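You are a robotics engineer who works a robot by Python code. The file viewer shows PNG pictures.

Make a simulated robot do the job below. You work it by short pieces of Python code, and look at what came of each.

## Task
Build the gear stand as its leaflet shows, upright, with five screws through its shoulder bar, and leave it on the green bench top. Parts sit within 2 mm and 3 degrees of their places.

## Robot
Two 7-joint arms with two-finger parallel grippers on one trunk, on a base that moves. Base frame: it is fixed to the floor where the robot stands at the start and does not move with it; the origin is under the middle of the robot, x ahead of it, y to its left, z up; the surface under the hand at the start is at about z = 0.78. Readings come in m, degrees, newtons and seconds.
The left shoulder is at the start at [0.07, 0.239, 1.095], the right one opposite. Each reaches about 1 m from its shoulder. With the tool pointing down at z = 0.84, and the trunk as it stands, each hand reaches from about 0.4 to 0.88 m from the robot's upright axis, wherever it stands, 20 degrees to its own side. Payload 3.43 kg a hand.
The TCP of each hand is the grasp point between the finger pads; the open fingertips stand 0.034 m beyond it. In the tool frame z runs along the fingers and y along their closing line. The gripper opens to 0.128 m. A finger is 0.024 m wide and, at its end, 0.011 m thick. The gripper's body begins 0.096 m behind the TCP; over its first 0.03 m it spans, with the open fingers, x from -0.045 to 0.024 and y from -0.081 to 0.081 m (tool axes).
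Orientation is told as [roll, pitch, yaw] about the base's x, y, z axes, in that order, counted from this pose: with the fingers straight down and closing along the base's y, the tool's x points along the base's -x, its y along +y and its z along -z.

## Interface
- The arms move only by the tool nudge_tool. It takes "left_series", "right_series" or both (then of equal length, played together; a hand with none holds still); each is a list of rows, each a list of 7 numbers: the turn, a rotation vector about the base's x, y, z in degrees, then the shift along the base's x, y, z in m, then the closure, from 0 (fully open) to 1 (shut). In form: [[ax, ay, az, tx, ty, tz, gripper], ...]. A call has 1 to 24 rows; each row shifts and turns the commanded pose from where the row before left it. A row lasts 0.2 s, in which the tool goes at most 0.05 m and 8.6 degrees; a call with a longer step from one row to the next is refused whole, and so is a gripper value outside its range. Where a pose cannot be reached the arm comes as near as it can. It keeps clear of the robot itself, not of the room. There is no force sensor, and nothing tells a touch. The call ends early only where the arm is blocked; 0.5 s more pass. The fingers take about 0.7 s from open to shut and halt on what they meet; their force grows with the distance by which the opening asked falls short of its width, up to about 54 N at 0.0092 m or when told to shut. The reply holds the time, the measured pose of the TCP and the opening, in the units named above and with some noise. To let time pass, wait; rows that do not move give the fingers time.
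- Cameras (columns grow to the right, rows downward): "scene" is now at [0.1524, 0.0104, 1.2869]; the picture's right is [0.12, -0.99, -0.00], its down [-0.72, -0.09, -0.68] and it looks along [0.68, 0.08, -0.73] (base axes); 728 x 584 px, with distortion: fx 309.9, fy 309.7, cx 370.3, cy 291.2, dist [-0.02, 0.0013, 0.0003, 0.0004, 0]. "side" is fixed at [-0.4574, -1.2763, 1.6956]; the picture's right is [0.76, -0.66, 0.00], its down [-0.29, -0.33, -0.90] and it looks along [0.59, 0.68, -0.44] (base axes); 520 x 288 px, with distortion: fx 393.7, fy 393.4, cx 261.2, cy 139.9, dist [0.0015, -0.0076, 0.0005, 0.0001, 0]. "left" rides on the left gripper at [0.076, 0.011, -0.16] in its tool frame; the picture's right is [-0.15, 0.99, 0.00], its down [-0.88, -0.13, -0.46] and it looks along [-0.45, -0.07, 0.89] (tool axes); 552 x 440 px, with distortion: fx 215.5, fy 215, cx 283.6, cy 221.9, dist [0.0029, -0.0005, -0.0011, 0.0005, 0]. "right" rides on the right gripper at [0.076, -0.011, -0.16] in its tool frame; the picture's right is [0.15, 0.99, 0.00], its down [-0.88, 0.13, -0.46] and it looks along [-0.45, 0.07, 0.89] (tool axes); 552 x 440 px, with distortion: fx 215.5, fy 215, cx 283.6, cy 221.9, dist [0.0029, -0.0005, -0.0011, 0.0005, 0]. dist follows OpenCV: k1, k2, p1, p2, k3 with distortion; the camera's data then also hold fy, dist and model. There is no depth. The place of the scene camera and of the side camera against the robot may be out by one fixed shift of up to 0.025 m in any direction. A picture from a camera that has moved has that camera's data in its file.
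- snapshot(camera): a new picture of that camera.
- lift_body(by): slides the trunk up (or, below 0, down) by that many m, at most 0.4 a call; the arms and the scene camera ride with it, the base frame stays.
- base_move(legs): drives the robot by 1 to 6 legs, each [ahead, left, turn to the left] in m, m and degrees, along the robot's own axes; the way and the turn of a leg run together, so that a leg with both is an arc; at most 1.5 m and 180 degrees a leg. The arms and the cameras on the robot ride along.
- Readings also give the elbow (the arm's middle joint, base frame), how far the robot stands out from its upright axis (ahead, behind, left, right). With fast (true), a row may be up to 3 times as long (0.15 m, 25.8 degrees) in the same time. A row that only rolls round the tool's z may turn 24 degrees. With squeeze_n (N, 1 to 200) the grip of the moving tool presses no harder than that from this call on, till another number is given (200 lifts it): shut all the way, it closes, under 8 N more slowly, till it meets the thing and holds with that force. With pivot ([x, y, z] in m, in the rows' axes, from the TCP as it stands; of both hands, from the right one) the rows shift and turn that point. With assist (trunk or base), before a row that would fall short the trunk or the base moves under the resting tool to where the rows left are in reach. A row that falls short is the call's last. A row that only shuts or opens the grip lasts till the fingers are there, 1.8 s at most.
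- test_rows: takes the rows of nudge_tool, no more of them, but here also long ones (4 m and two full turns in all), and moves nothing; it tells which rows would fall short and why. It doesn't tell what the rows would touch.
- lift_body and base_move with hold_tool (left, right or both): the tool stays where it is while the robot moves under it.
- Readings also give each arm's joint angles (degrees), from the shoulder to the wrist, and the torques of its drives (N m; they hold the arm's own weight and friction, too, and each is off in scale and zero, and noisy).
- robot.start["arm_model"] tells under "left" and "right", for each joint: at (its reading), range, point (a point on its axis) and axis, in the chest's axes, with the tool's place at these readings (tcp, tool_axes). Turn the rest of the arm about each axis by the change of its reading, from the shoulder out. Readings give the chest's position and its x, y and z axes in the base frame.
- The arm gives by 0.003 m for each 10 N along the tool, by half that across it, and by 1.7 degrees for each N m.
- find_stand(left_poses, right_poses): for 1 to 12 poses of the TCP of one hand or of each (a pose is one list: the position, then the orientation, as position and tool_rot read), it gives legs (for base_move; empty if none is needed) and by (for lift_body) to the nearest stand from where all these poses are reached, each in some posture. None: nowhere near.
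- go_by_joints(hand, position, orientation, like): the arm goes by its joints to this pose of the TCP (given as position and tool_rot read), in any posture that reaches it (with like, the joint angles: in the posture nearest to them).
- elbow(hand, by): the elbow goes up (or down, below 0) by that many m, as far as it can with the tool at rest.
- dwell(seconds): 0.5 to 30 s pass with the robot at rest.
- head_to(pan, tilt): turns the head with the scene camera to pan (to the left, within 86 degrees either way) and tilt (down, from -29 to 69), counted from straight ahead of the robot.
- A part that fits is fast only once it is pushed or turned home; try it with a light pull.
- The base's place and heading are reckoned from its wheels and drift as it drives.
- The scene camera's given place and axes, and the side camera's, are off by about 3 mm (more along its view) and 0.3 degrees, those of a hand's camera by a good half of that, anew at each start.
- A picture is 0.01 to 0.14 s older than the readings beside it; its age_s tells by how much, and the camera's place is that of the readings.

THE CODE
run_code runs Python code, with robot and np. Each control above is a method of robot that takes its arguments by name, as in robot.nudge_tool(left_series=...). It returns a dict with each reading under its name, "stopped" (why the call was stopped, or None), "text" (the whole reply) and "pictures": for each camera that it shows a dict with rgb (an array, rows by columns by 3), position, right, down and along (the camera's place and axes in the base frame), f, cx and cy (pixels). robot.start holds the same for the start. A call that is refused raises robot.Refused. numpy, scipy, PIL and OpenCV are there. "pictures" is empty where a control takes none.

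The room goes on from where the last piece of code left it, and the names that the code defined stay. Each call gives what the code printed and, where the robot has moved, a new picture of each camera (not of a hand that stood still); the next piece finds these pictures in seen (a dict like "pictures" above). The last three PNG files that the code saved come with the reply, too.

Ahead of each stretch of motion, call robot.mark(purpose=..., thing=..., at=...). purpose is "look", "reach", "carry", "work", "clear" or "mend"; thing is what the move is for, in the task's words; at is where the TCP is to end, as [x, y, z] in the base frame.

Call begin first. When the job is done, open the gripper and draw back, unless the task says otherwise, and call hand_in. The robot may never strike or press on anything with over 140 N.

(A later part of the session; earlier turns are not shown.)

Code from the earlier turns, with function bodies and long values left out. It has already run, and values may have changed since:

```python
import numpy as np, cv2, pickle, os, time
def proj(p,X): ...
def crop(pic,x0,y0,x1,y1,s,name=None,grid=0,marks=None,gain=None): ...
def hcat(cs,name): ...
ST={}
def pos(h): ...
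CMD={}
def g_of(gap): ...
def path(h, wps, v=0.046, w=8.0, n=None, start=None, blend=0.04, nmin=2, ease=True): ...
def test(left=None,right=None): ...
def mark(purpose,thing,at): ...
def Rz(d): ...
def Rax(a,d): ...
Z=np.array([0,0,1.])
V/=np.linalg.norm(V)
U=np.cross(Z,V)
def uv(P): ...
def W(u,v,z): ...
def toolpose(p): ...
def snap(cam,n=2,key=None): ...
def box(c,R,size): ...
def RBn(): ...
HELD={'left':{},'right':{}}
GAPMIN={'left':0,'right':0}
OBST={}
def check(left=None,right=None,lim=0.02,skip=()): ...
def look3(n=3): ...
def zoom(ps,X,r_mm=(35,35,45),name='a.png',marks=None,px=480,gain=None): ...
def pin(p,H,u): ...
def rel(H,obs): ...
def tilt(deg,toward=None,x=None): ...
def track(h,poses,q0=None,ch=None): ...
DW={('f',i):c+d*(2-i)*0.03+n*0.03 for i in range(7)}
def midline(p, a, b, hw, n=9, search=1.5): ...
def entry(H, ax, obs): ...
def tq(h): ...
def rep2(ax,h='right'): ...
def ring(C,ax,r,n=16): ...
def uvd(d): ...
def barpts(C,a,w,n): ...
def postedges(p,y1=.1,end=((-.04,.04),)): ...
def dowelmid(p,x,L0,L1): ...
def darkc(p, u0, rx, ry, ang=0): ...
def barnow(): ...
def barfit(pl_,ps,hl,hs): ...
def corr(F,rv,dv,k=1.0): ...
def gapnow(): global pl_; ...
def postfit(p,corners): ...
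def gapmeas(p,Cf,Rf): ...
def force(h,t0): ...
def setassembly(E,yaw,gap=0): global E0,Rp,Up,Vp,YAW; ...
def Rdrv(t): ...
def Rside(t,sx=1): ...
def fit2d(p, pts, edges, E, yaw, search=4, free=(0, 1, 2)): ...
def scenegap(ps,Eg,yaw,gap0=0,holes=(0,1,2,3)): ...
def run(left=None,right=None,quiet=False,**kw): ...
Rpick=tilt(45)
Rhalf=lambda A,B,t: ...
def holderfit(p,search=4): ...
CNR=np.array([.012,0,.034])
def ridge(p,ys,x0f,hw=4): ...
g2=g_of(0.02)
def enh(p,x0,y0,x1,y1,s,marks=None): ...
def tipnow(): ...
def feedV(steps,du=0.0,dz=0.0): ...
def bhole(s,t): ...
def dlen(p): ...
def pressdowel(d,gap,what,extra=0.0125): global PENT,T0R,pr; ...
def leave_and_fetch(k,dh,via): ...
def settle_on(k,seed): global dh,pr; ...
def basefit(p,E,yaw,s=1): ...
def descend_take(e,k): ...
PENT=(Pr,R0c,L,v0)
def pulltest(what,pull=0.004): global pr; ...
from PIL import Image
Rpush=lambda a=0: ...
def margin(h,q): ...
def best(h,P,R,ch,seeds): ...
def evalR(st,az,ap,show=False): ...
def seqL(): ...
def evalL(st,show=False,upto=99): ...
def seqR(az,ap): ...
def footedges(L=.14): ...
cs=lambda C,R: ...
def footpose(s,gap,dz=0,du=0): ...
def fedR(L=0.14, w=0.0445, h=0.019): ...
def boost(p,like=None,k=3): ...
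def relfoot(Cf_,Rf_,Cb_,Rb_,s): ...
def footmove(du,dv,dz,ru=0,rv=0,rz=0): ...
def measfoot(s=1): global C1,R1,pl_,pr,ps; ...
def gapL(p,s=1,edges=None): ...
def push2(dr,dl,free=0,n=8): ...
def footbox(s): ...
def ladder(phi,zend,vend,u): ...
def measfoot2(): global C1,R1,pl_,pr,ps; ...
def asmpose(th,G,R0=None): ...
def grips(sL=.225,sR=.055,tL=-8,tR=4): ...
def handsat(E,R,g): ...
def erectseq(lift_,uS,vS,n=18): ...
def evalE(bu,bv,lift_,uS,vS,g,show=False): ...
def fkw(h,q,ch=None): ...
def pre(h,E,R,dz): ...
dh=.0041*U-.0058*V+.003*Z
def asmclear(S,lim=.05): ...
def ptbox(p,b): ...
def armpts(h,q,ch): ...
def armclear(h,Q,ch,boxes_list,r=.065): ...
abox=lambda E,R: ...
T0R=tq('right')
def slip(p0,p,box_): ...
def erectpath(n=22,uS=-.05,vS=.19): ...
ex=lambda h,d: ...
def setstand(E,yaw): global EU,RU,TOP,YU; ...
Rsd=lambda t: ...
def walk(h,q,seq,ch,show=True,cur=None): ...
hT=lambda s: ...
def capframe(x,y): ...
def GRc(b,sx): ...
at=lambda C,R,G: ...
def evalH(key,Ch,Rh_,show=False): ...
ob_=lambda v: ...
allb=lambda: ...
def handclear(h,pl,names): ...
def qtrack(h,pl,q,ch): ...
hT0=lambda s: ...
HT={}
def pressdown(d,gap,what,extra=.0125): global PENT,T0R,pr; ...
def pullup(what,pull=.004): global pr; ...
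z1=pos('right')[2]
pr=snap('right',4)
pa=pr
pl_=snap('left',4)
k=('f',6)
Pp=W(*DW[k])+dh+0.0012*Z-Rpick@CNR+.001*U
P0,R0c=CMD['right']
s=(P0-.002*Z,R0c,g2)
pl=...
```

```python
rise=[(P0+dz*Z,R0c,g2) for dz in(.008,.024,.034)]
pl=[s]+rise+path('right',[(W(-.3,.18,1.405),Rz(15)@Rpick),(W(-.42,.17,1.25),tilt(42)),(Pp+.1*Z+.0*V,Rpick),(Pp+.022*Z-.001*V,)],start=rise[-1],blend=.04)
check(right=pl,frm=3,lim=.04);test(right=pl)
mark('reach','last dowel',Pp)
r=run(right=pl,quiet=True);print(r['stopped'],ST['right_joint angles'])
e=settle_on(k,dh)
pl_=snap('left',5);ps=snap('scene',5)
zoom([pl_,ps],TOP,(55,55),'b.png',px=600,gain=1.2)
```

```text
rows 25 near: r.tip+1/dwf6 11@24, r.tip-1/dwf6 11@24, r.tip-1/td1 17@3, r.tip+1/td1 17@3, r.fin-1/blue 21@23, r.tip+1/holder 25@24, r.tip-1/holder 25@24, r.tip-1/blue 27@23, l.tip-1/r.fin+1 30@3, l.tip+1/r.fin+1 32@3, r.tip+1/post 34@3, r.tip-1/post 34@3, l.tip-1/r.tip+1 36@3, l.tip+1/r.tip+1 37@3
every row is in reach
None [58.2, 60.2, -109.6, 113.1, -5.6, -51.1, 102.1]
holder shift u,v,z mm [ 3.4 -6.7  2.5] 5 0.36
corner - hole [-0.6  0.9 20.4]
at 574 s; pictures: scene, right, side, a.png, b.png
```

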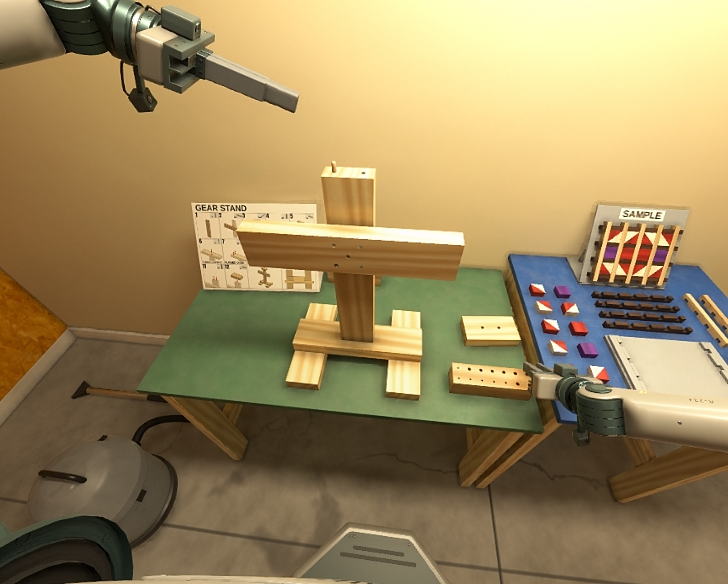

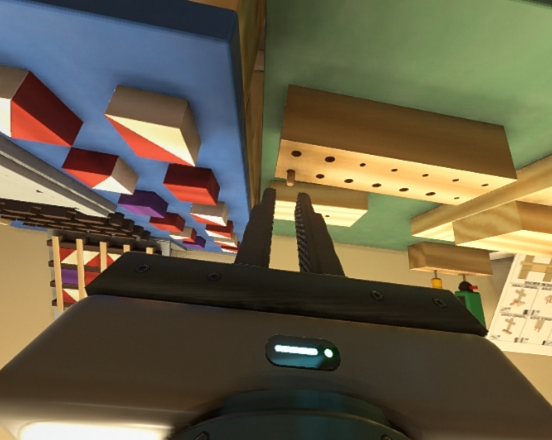

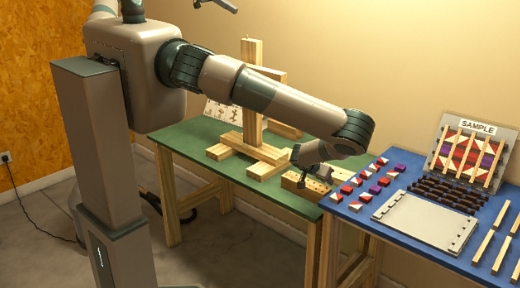

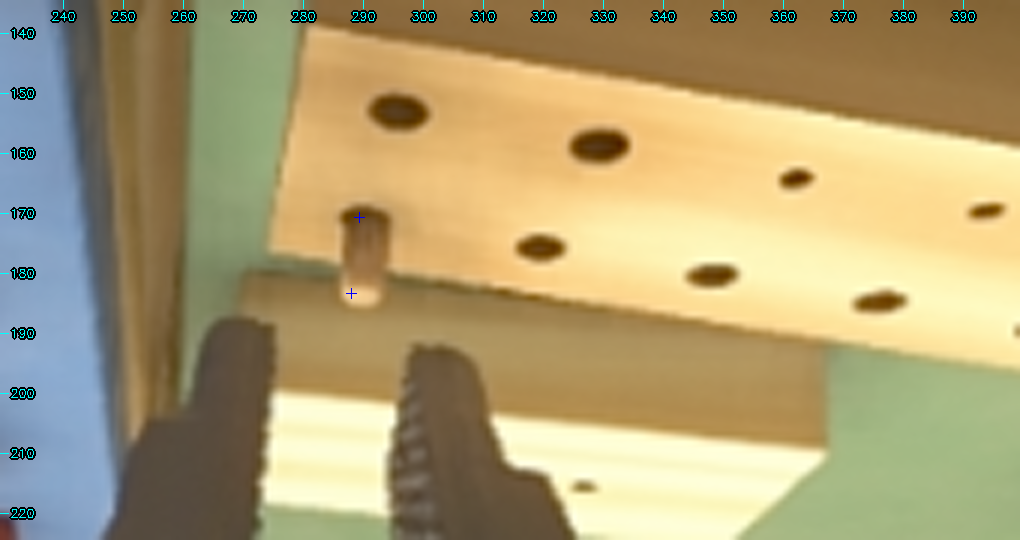

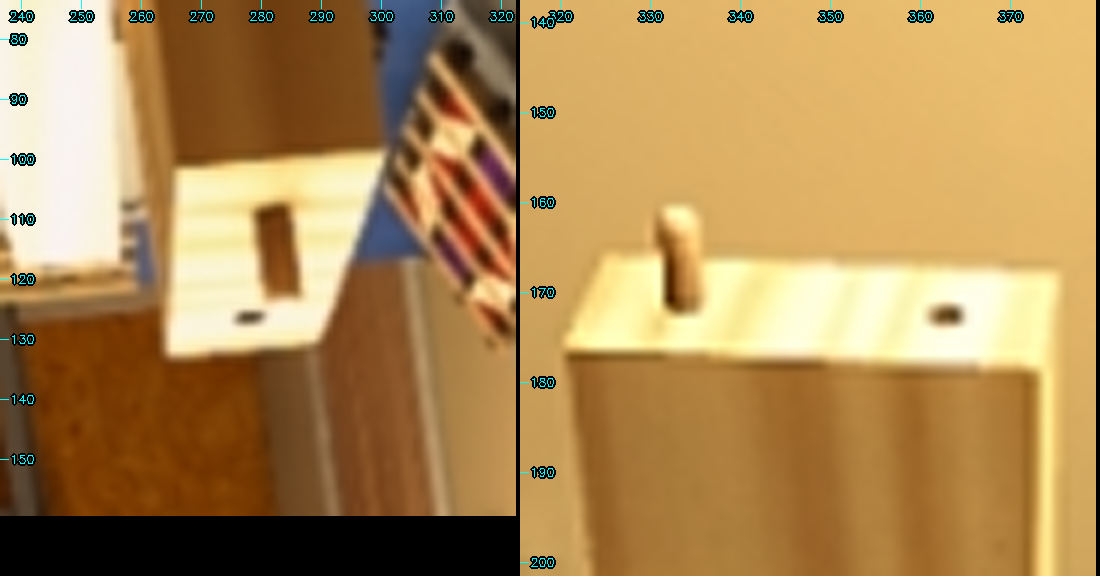

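```python
up=descend_take(e-.0008*U,k)
P0,R0c=CMD['right'];Rt_=PENT[1];Pi=PENT[0]+(HT[-1]-HT[1])+.0025*Z
wr=[(P0+.09*Z+.02*V,),(W(-.42,.17,1.25),tilt(42)),(W(-.31,.18,1.40),Rz(15)@Rpick),(Pi+.03*Z-.045*U,Rt_),(Pi,)]
pR=up+path('right',wr,start=up[-1],blend=.04)+[(Pi,Rt_,1)]
check(right=pR,frm=2,lim=.03);test(right=pR)
mark('carry','dowel to the right hole in the top of the post',Pi)
r=run(right=pR,quiet=True);print(r['stopped'],ST['right_joint angles']);rep2(Z)
pr,pl_,ps=look3(5)
zoom([pr,pl_,ps],HT[-1]+.008*Z,(25,30,30),'a.png',px=480,gain=1.0)
```

```text
gap 0.006
rows 24 near: r.dowel/holder 7@2, r.dowel/post 8@22, r.tip+1/holder 24@2, r.tip-1/holder 24@2, r.tip+1/post 25@22, r.tip-1/post 25@22, r.fin-1/blue 28@2
every row is in reach
None [112.7, 15.7, -90.1, 110.8, 68.1, -76.7, 79.6]
t 580.4 tcp [-0.081   0.1696  1.3974] lag uvz [ 0.6 -3.3 -1.2] gap 0.006 rot [ 0.  -0.2 -0.1] other [0.0482 0.1652 1.4636] tq [25.51 -1.94  8.44 -3.49 -0.82  0.26 -0.02]
at 580 s; pictures: scene, right, side, a.png
```

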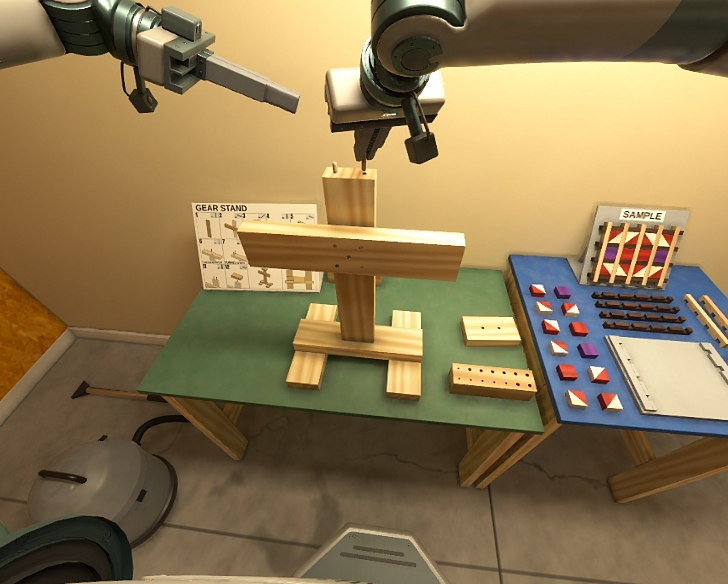

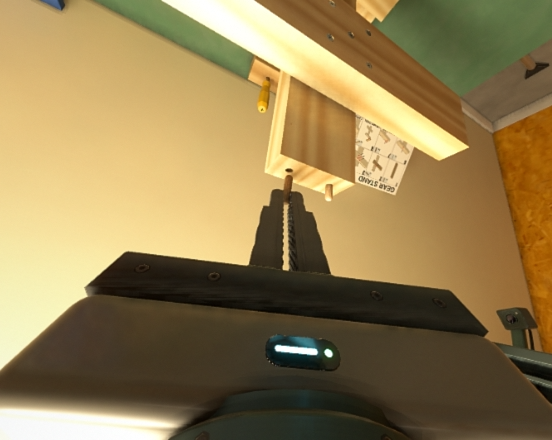

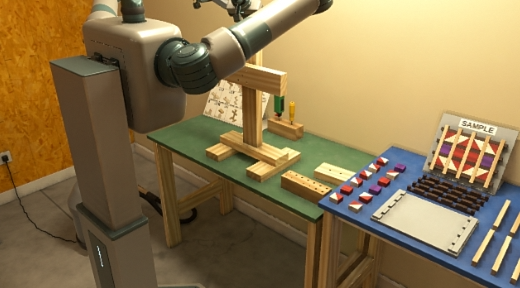

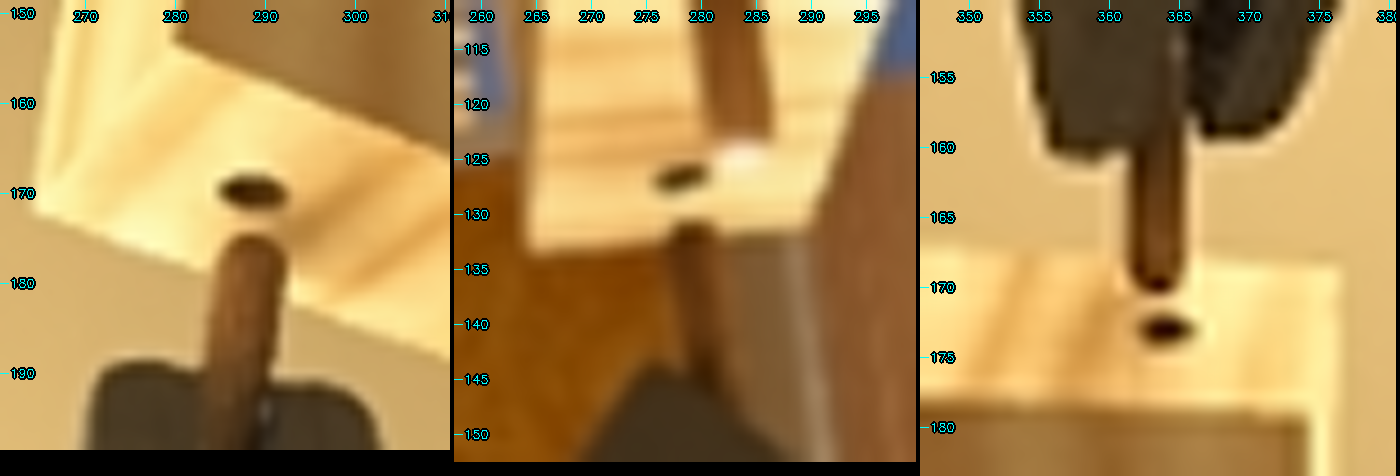

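```python
h1=darkc(pr,(288.7,169.8),3.9,2.0,5);h2=darkc(pl_,(278.2,126.6),2.7,1.3,-8);print(h1,h2)
mR=midline(pr,(288.3,178),(287.2,187),4.0,n=7,search=1.2);m2=midline(pl_,(279.3,133),(280.3,141),2.5,n=7,search=1.0)
d,dr=entry(HT[-1],-Z,[(pr,h1,*mR),(pl_,h2,*m2)])
dt=rel(HT[-1],[(pr,h1,(288.7,175.9)),(pl_,h2,(279.2,131.6))])
```

```text
[288.6688 169.9572] [278.1928 126.6563]
  midline [288.55 178.03] [287.25 187.01] width [8.  8.  7.9 7.8 7.9 8.  7.9] res 0.11
  midline [278.91 133.05] [280.   141.04] width [4.5 4.  3.8 3.8 3.8 3.8 3.6] res 0.14
entry-hole u,v,z mm [ 1.  -0.4  0. ] axis off deg u,v,z [ 1.8 -0.1  0. ]
tip-hole u,v,z mm [0.7 0.2 6.8] [array([-0.16,  0.26]), array([-0.15, -0.18])]
at 580 s; pictures: none, as the robot has not moved
```

```python
ok=pressdown(.0007*U+.0001*V,.007,'last dowel into the top of the post',.014)
pl_=snap('left',4)
hcat([crop(pr,262,165,342,215,8,grid=5,gain=.7),crop(pl_,258,102,308,152,8,grid=5,gain=.9)],'a.png')
```

```text
stage 1 lag [ 0.1  1.5 -1.9] [-0.1 -0.1 -2.9]
went 18.3 lag [ 1.   2.6 -9. ] F [ -1.   -4.3 -21.6]
[(184, 104), (185, 101), (186, 96), (187, 90), (188, 85), (189, 84), (190, 83), (191, 58), (192, 38), (193, 36), (194, 34), (195, 36), (196, 36), (197, 36), (198, 38), (199, 35), (200, 35), (201, 37), (202, 41), (203, 43), (204, 45), (205, 47), (206, 49), (207, 52), (208, 53), (209, 57), (210, 67), (211, 77)]
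at 583 s; pictures: scene, right, side, a.png
```

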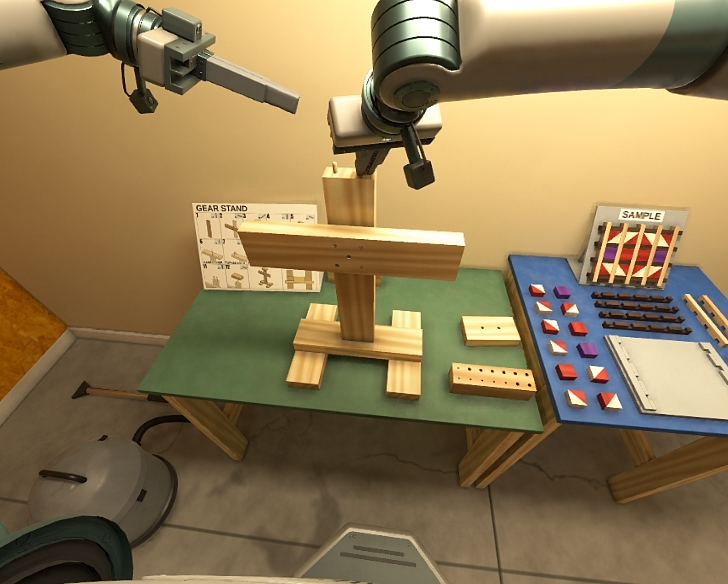

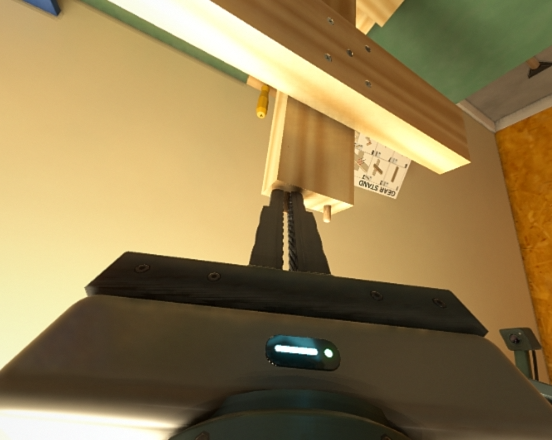

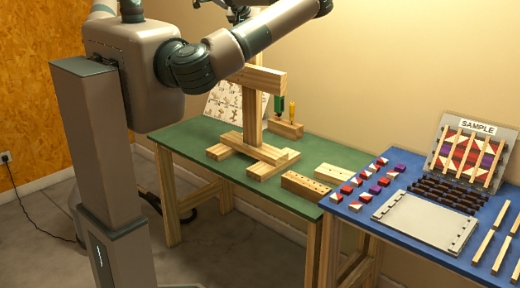

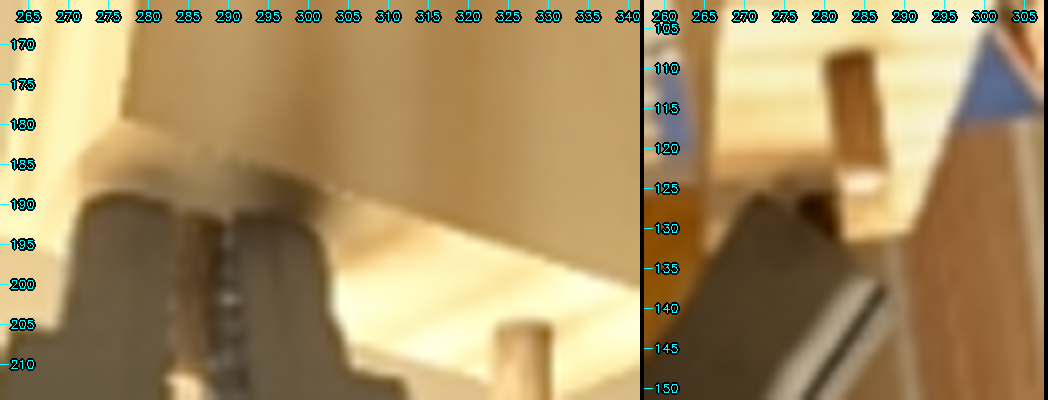

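```python
HELD['right'].clear();GAPMIN['right']=0
P1,R0c,L=PENT;Pn=pos('right');Pb=P1.copy();Pb[2]=Pn[2]+L[2]
fw=Rz(20)@V;Cn=Pb+R0c@CNR      # corner on the face, at the dowel
R25=Rz(20)@tilt(25);CP=np.array([.006,0,.034])
Xc=Cn+.0005*Z+.019*Z-.003*fw
Ph=Xc+.006*Z-R25@CP
g16=g_of(.018)
pl=[(Pb-.004*Z,R0c,1),(Pb,R0c,1),(Pb,R0c,g16),(Pb+.01*Z,R0c,g16),(Pb+.023*Z,R0c,g16)];pl+=path('right',[(Ph+.003*Z,Rhalf(R0c,R25,.7),.95),(Ph,R25,1)],start=pl[-1])+[(Ph,R25,1)]
OBST['td2']=box(hT0(-1)+.0095*Z,RBn(),[.008,.008,.019]);check(right=pl,frm=5,lim=.02);test(right=pl);track('right',pl)
print([round((p[0]+p[1]@CNR-Cn)[2]*1e3,1) for p in pl])
```

```text
rows 11 near: r.tip-1/td2 4@5, r.tip+1/td2 7@5
every row is in reach
right max err 0.0002 at 3 end [113.  11. -89.  92.  91. -83.  63.] min [110.  11. -92.  92.  65. -83.  63.] max [113.  16. -89. 112.  91. -75.  81.] step 8.0
[np.float64(-4.0), np.float64(0.0), np.float64(0.0), np.float64(10.0), np.float64(23.0), np.float64(23.5), np.float64(24.6), np.float64(25.0), np.float64(23.8), np.float64(23.0), np.float64(23.0)]
at 583 s; pictures: scene, side
```

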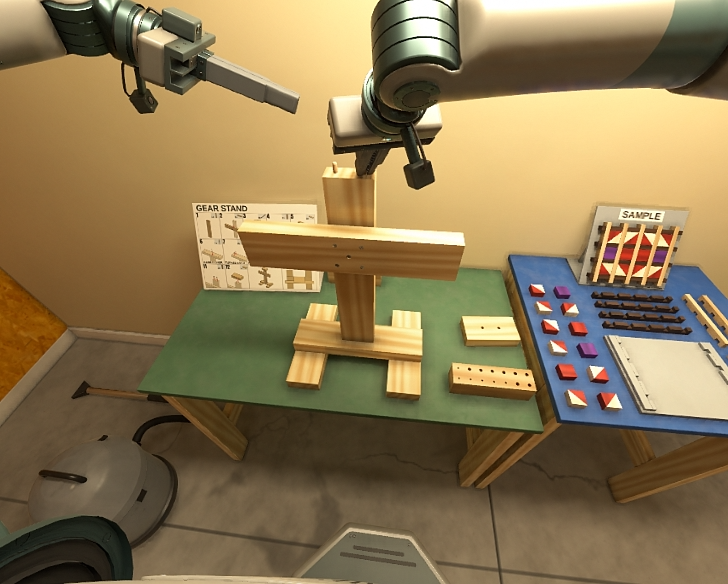

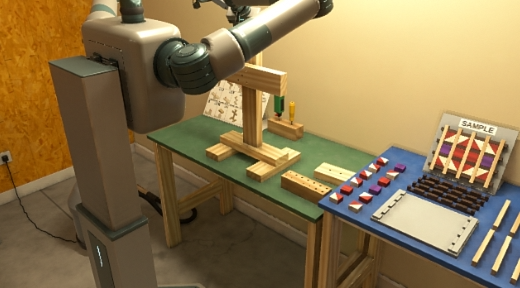

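```python
mark('mend','last dowel, which slid in the grip',Ph)
r=run(right=pl[:5],quiet=True)
pr,pl_,ps=look3(5);P,R=toolpose(pr)
zoom([pr,pl_,ps],TOP+.01*Z-.01*U,(45,40,45),'a.png',px=480,gain=1.0,marks=np.array([P+R@CNR]))
```

```text
at 585 s; pictures: scene, right, side, a.png
```

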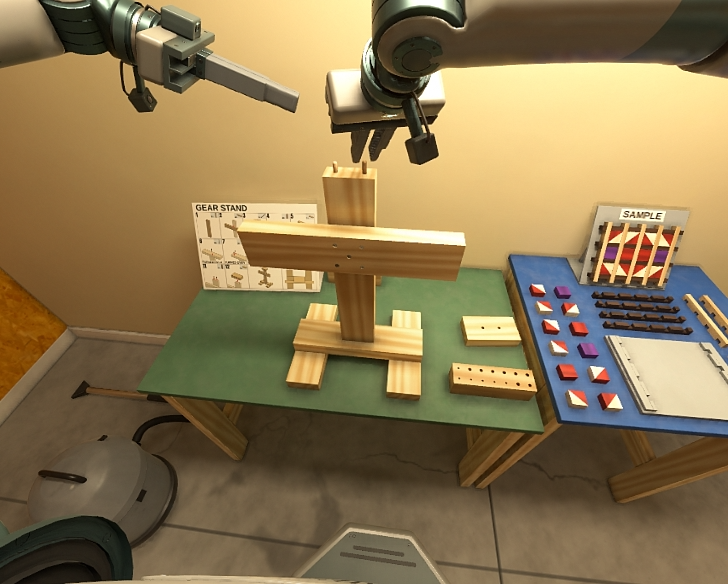

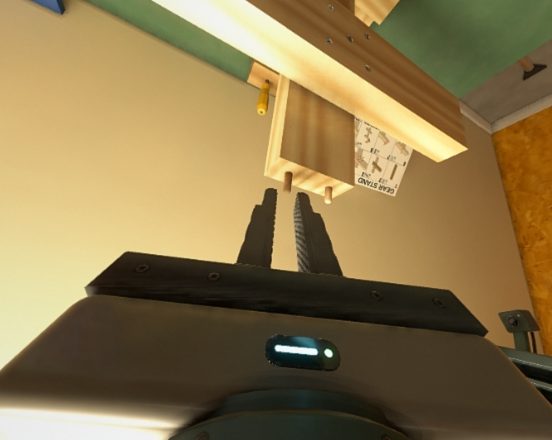

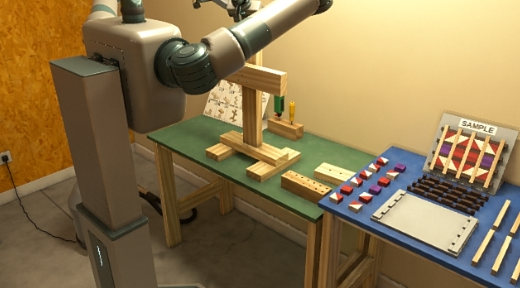

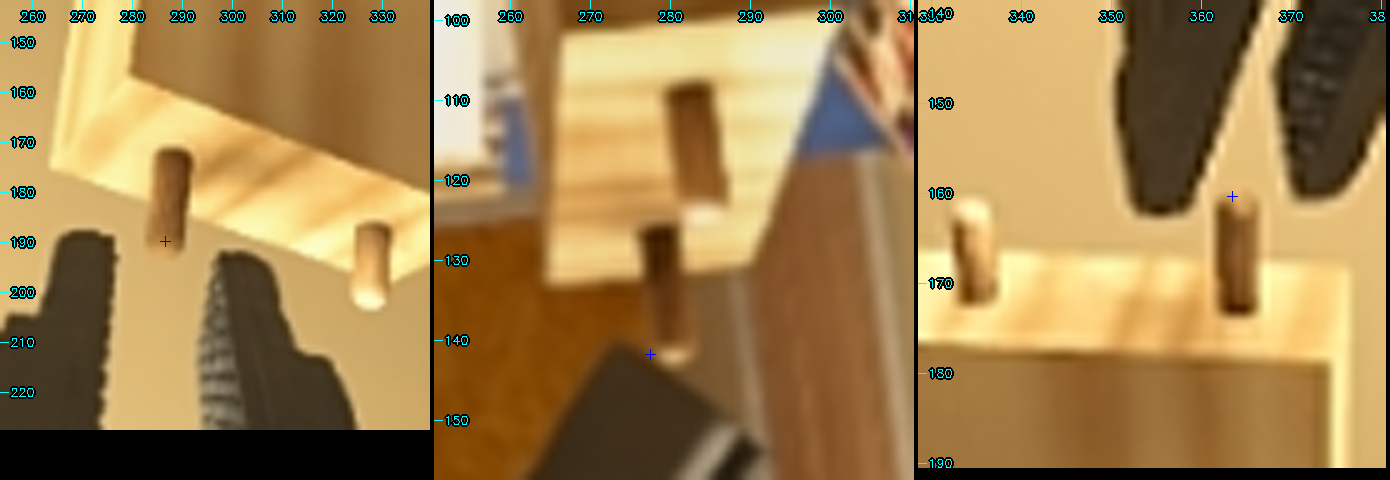

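```python
gp=ST['right_finger_gap'];Co=P+R@np.array([.012,gp/2+.011,.034]);print('outer corner',uv(Co),proj(pl_,Co),proj(ps,Co))
dtop=rel(Co,[(pl_,np.array([273.5,140.0]),(280.3,141.8)),(pr,proj(pr,Co),(286.5,191.0))])
Xtop=Co+dtop;print('top - corner',uvd(Xtop-(P+R@CNR))*1e3, (Xtop-(P+R@CNR))@fw*1e3)
```

```text
outer corner [-0.0578  0.1756  1.3604] [273.3115 137.7422] [351.5949 161.6878]
tip-hole u,v,z mm [-16.6  11.   -1.5] [array([0.24, 0.32]), array([ 0.27, -0.48])]
top - corner [ 2.0052  4.0051 -1.4692] 4.449352451767887
at 585 s; pictures: none, as the robot has not moved
```

```python
P0,R0c=CMD['right'];Xc=P0+R0c@CNR+.0005*fw
Ph=Xc+.007*Z-R25@CP
s=(P0+.005*Z,R0c,g16)
pl=[s]+path('right',[(Ph+.001*Z,Rhalf(R0c,R25,.75),1),(Ph,R25,1)],start=s)+[(Ph,R25,1)]
print([round((p[0]+p[1]@CNR-Xc)[2]*1e3,1) for p in pl])
r=run(right=pl,quiet=True);rep2(Z)
pr,pl_,ps=look3(5);P,R=toolpose(pr)
zoom([pr,pl_,ps],TOP+.015*Z-.01*U,(45,40,45),'a.png',px=480,gain=1.0,marks=np.array([P+R@CNR,P+R@CP]))
```

```text
[np.float64(5.0), np.float64(5.0), np.float64(5.2), np.float64(5.2), np.float64(4.9), np.float64(4.5), np.float64(4.5)]
t 587.6 tcp [-0.0785  0.1747  1.4016] lag uvz [ 0.  -1.9  0.1] gap 0.0 rot [-0.1  0.   0.1] other [0.0498 0.1654 1.463 ] tq [26.42  0.28  8.67 -2.76 -0.66  0.37  0.19]
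at 588 s; pictures: scene, right, side, a.png
```

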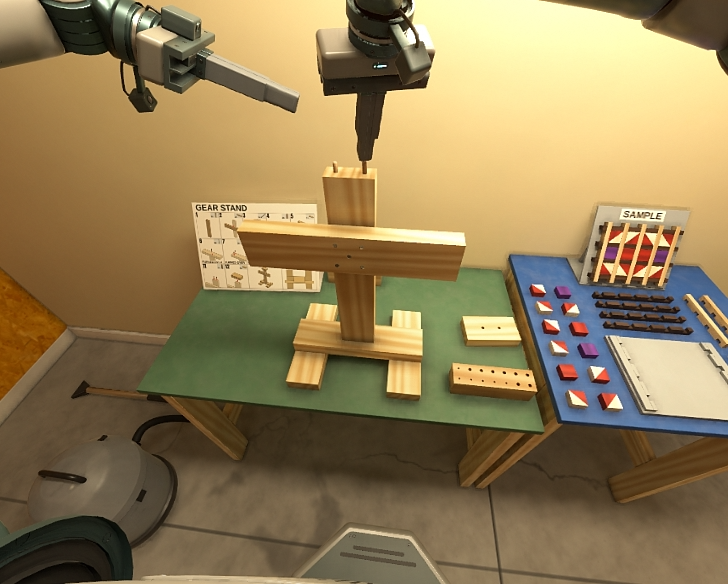

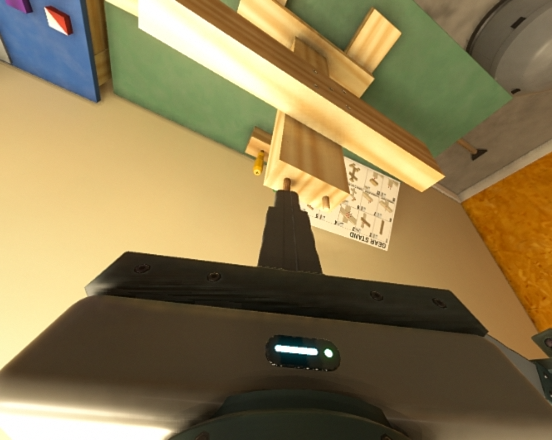

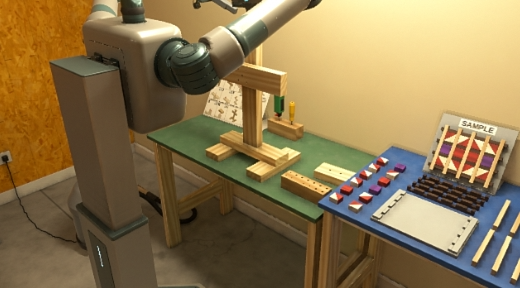

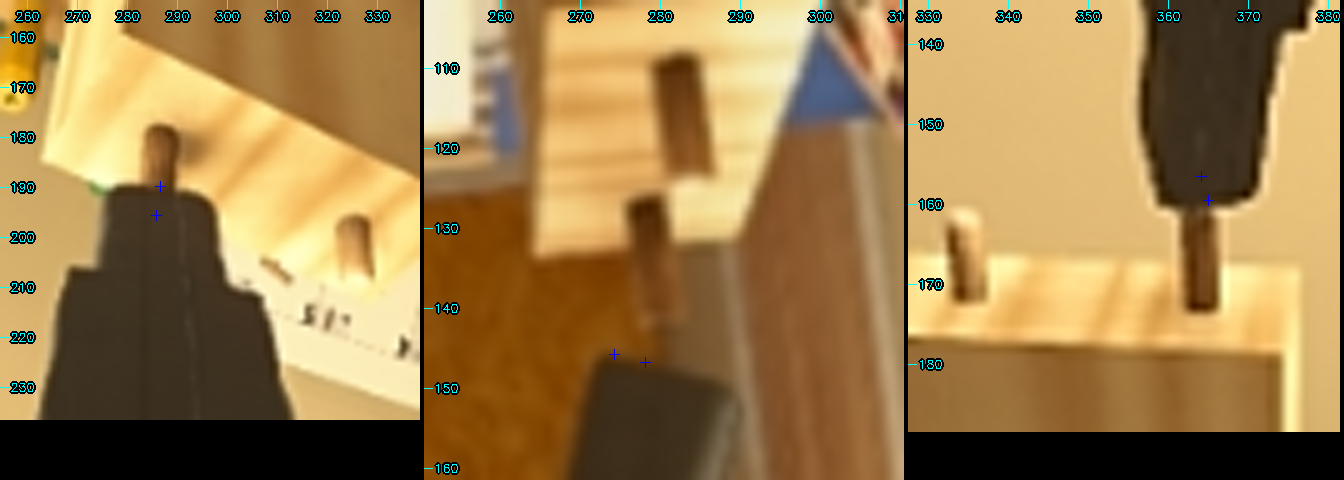

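```python
P0,R0c=CMD['right'];L=CMD['right'][0]-pos('right');T0R=tq('right');z0=pos('right')[2]
mark('work','press the last dowel home',P0-.0095*Z)
r=run(right=path('right',[(P0-.0235*Z+.001*fw,)],v=.0045),quiet=True)
print('went',round((z0-pos('right')[2])*1e3,1),'lag',(uvd(CMD['right'][0]-pos('right')-L)*1e3).round(1),'F',force('right',T0R)[0])
pr,pl_,ps=look3(5)
zoom([pr,pl_,ps],TOP+.015*Z-.01*U,(45,40,45),'a.png',px=480,gain=1.0)
```

```text
went 11.5 lag [  1.6   1.  -12. ] F [  1.3  -1.7 -25.1]
at 589 s; pictures: scene, right, side, a.png
```

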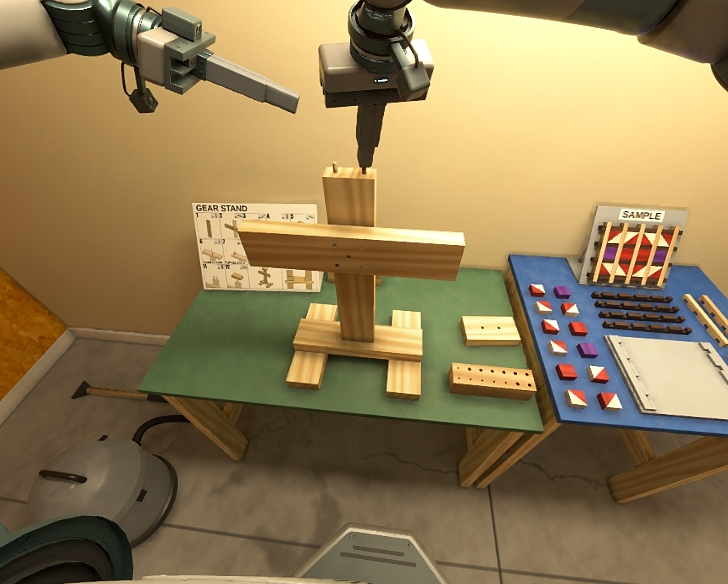

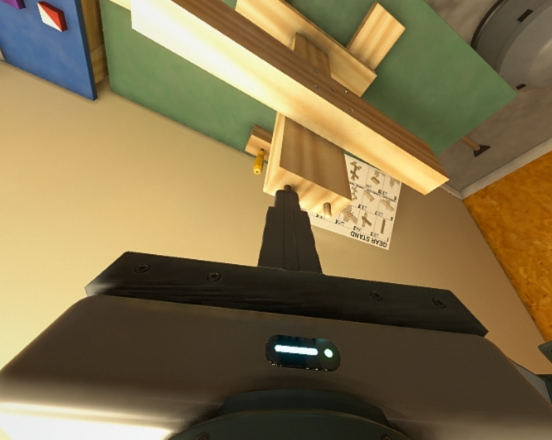

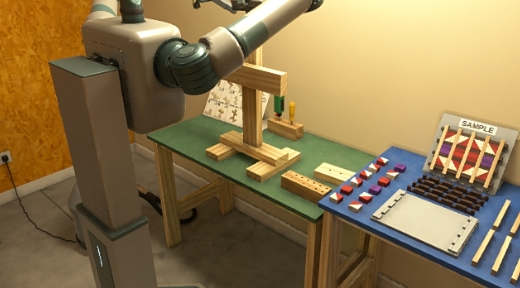

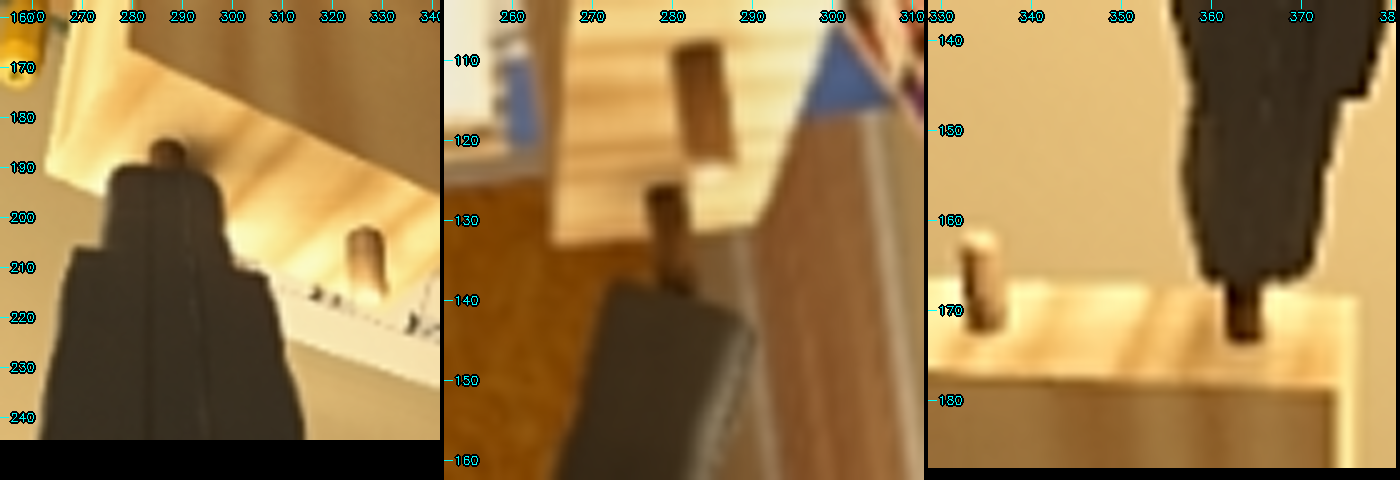

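```python
P1,R0c=CMD['right'];z1=pos('right')[2]
r=run(right=[(P1-.002*Z,R0c,1),(P1-.004*Z,R0c,1)],quiet=True)
print('more',round((z1-pos('right')[2])*1e3,1),'F',force('right',T0R)[0])
mark('clear','last dowel',P0+.02*Z)
r=run(right=path('right',[(P0,),(P0+.02*Z-.02*U,)],v=.02),quiet=True)
pr,pl_,ps=look3(6)
zoom([pr,pl_,ps],TOP+.008*Z,(45,35,45),'a.png',px=480,gain=1.0)
```

```text
more 2.3 F [  1.4  -2.1 -29.4]
at 592 s; pictures: scene, right, side, a.png
```

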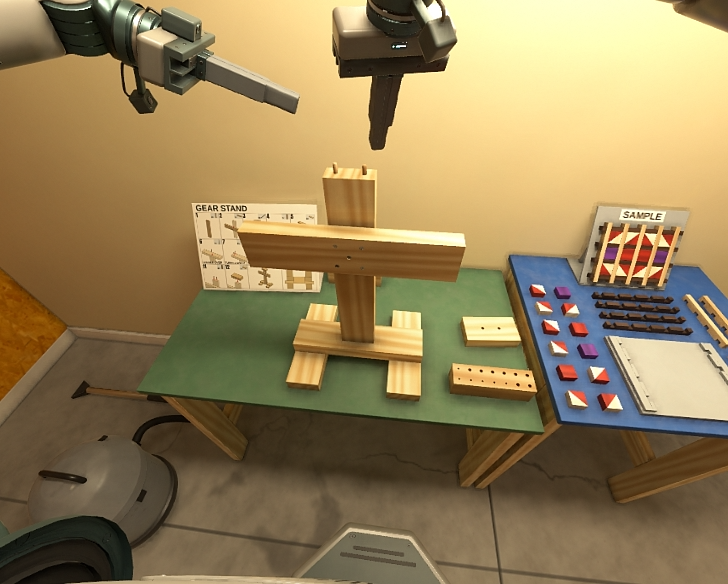

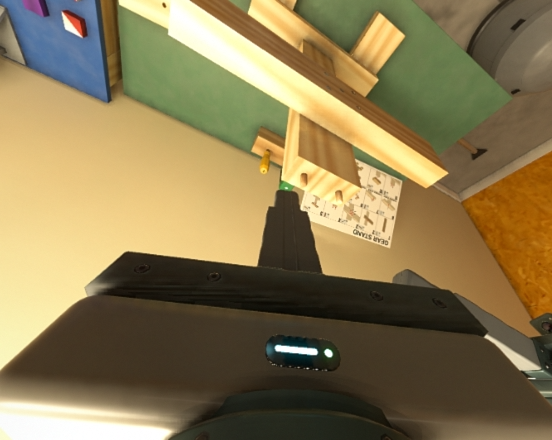

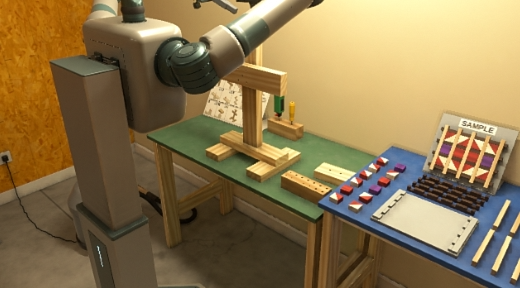

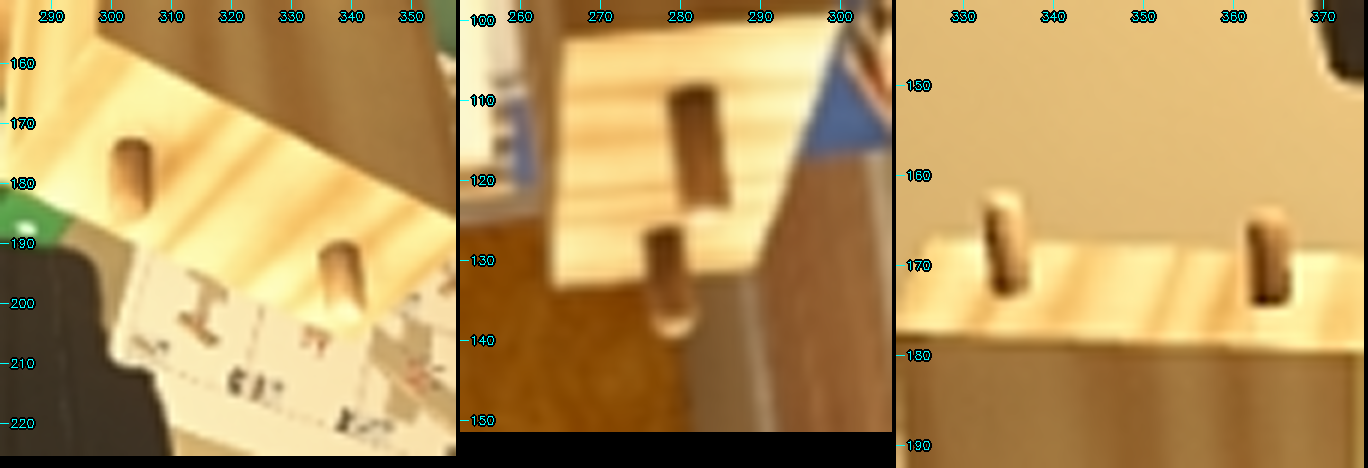

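```python
ps8=snap('scene',10);pl8=snap('left',8);pr8=snap('right',8)
def dowelmodel(p,root,h):
    return np.vstack([proj(p,ring(root,Z,.004,12)),proj(p,ring(root+(h-.001)*Z,Z,.004,12)),proj(p,ring(root+h*Z,Z,.003,12))])
cs_=[]
for p,r1,r2 in((ps8,(335.2,172.3),(364.1,173.5)),(pl8,(281.6,109.6),(277.7,126.9)),(pr8,(337.9,191.8),(303.5,174.8))):
    m=[]
    for s_,u0 in((1,r1),(-1,r2)):
        q=pin(p,HT[s_],np.array(u0));m.append(dowelmodel(q,HT[s_],.015))
    m=np.vstack(m);x0,y0=m.min(0)-5;x1,y1=m.max(0)+5;sc_=int(min(700/(x1-x0),700/(y1-y0)))
    im=p['rgb'].astype(np.float32);big=cv2.resize(im[int(y0):int(y1),int(x0):int(x1)],None,fx=sc_,fy=sc_,interpolation=cv2.INTER_CUBIC).clip(0,255).astype(np.uint8).copy()
    for x,y in m: cv2.circle(big,(int((x-int(x0)+.5)*sc_),int((y-int(y0)+.5)*sc_)),2,(0,0,255),-1)
    cs_.append(big)
Hh_=max(c.shape[0] for c in cs_);Image.fromarray(np.hstack([np.pad(c,((0,Hh_-c.shape[0]),(0,6),(0,0))) for c in cs_])).save('a.png')
```

```text
at 592 s; pictures: a.png
```

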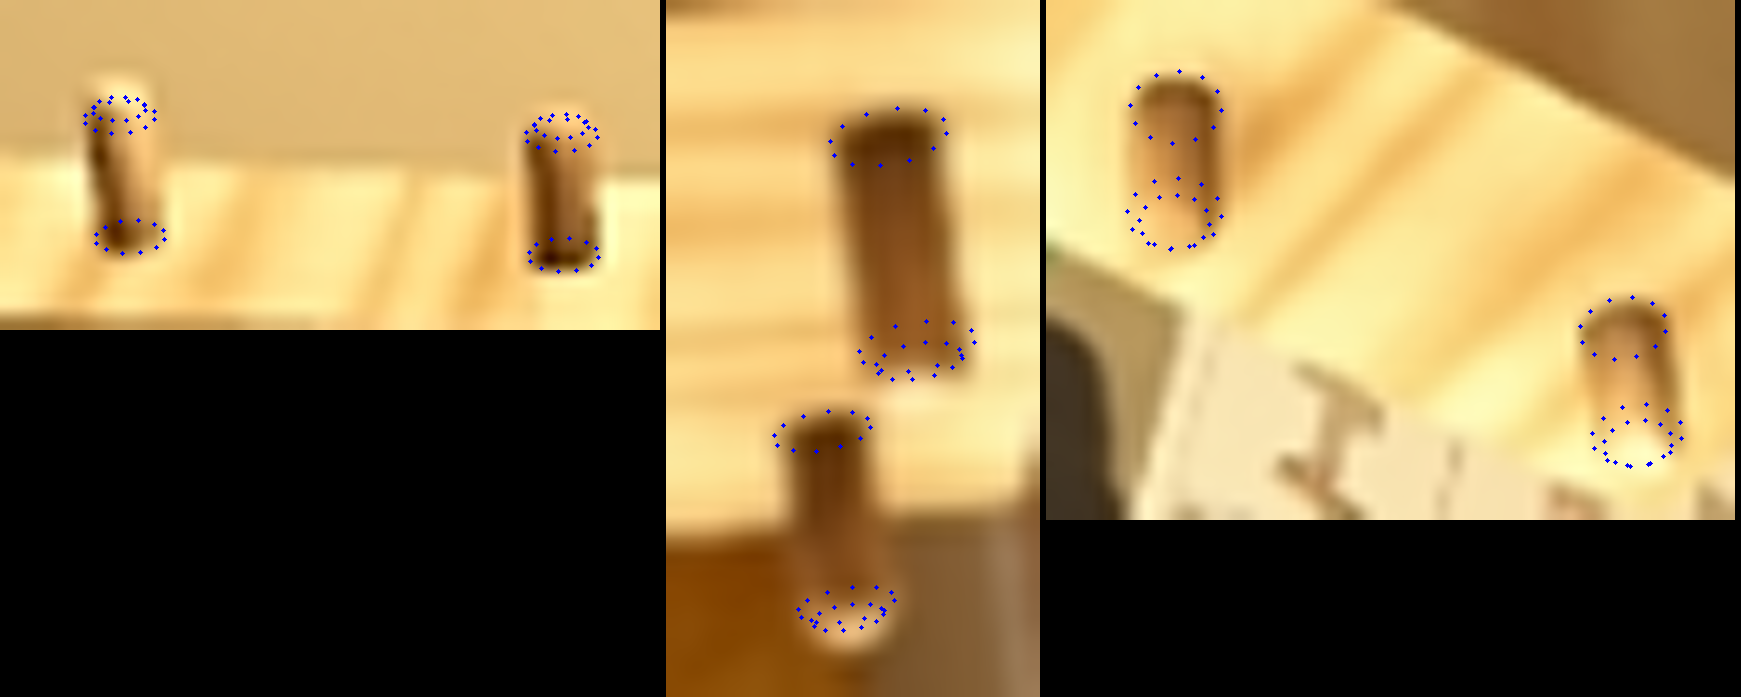

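```python
Pa=P0+(HT[1]-HT[-1])*[1,1,0]+.001*fw;Rr25=CMD['right'][1]
mark('work','press the first top dowel fully home',Pa-.012*Z)
pl=path('right',[(Pa+.008*Z-.008*U,),(Pa-.003*Z,)],v=.03);check(right=pl,lim=.04)
r=run(right=pl,quiet=True)
L=CMD['right'][0]-pos('right');T0R=tq('right');z0=pos('right')[2]
pr,pl_,ps=look3(4)
zoom([pr,pl_,ps],TOP+.015*Z+.01*U,(45,40,45),'a.png',px=480,gain=1.0)
```

```text
rows 5 near: r.tip-1/td1 9@4, r.tip+1/td1 10@4, r.tip-1/td2 18@2, r.tip+1/td2 21@2, r.tip+1/post 24@4, r.tip-1/post 24@4, l.fin-1/r.body 27@4, l.tip-1/r.body 29@4, l.tip-1/r.fin+1 29@4, l.tip+1/r.fin+1 34@4, l.tip+1/r.body 38@4, l.fin+1/r.body 38@4
at 593 s; pictures: scene, right, side, a.png
```

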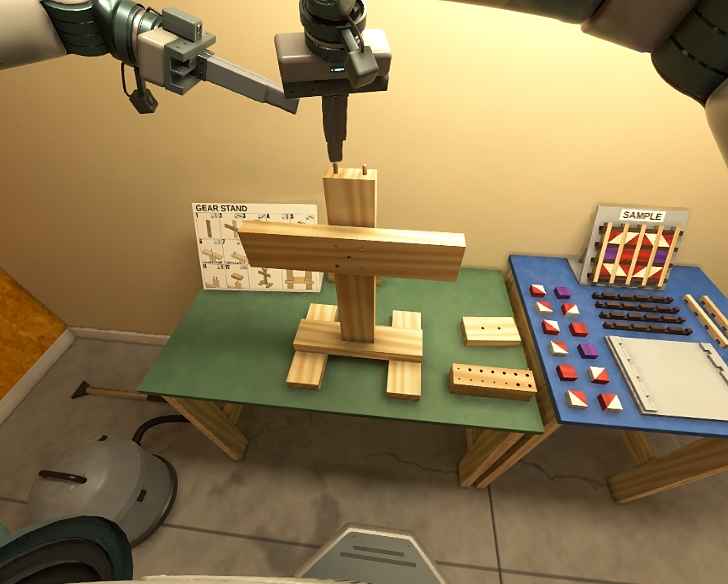

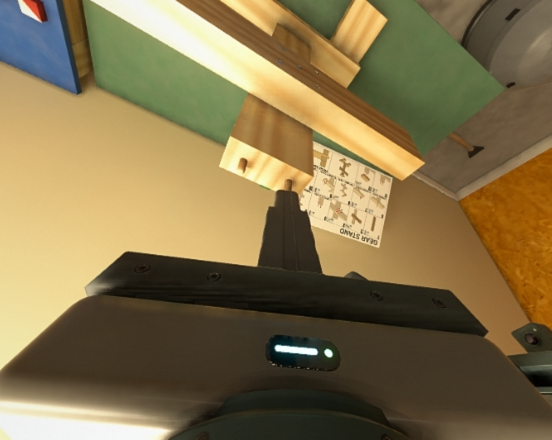

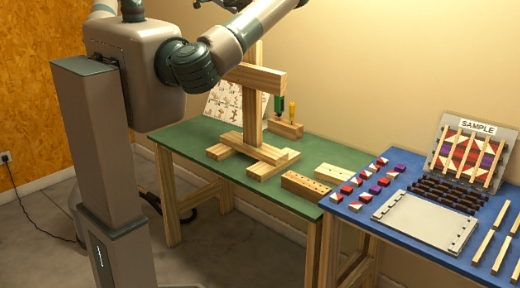

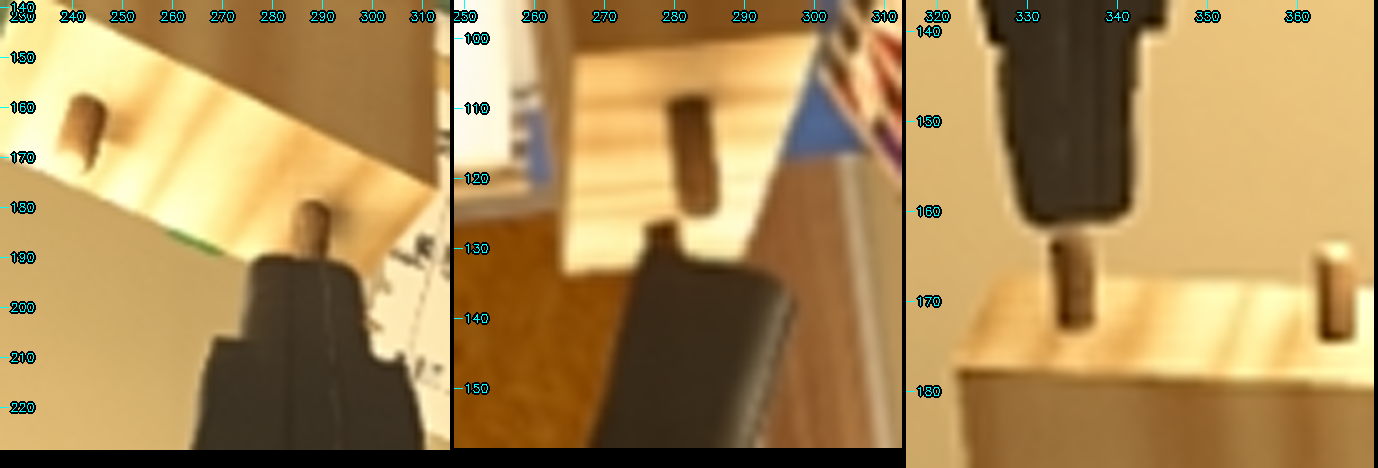

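```python
P1,R0c=CMD['right'];check(right=[(P1-.011*Z,R0c,1)]*2,lim=.03,frm=1)
r=run(right=path('right',[(P1-.0245*Z+.001*fw+.0008*U,)],v=.0055),quiet=True)
print('went',round((z0-pos('right')[2])*1e3,1),'lag',(uvd(CMD['right'][0]-pos('right')-L)*1e3).round(1),'F',force('right',T0R)[0])
pl_=snap('left',4);ps=snap('scene',4)
zoom([pl_,ps],TOP+.015*Z+.01*U,(40,45),'a.png',px=480,gain=1.0)
```

```text
rows 2 near: r.tip-1/td1 -1@1, r.tip+1/td1 0@1, r.tip+1/post 13@1, r.tip-1/post 13@1, l.fin-1/r.body 19@1, l.tip-1/r.body 24@1
went 10.4 lag [ -0.3   2.2 -14.1] F [  0.4  -0.6 -30.2]
at 595 s; pictures: scene, right, side, a.png
```

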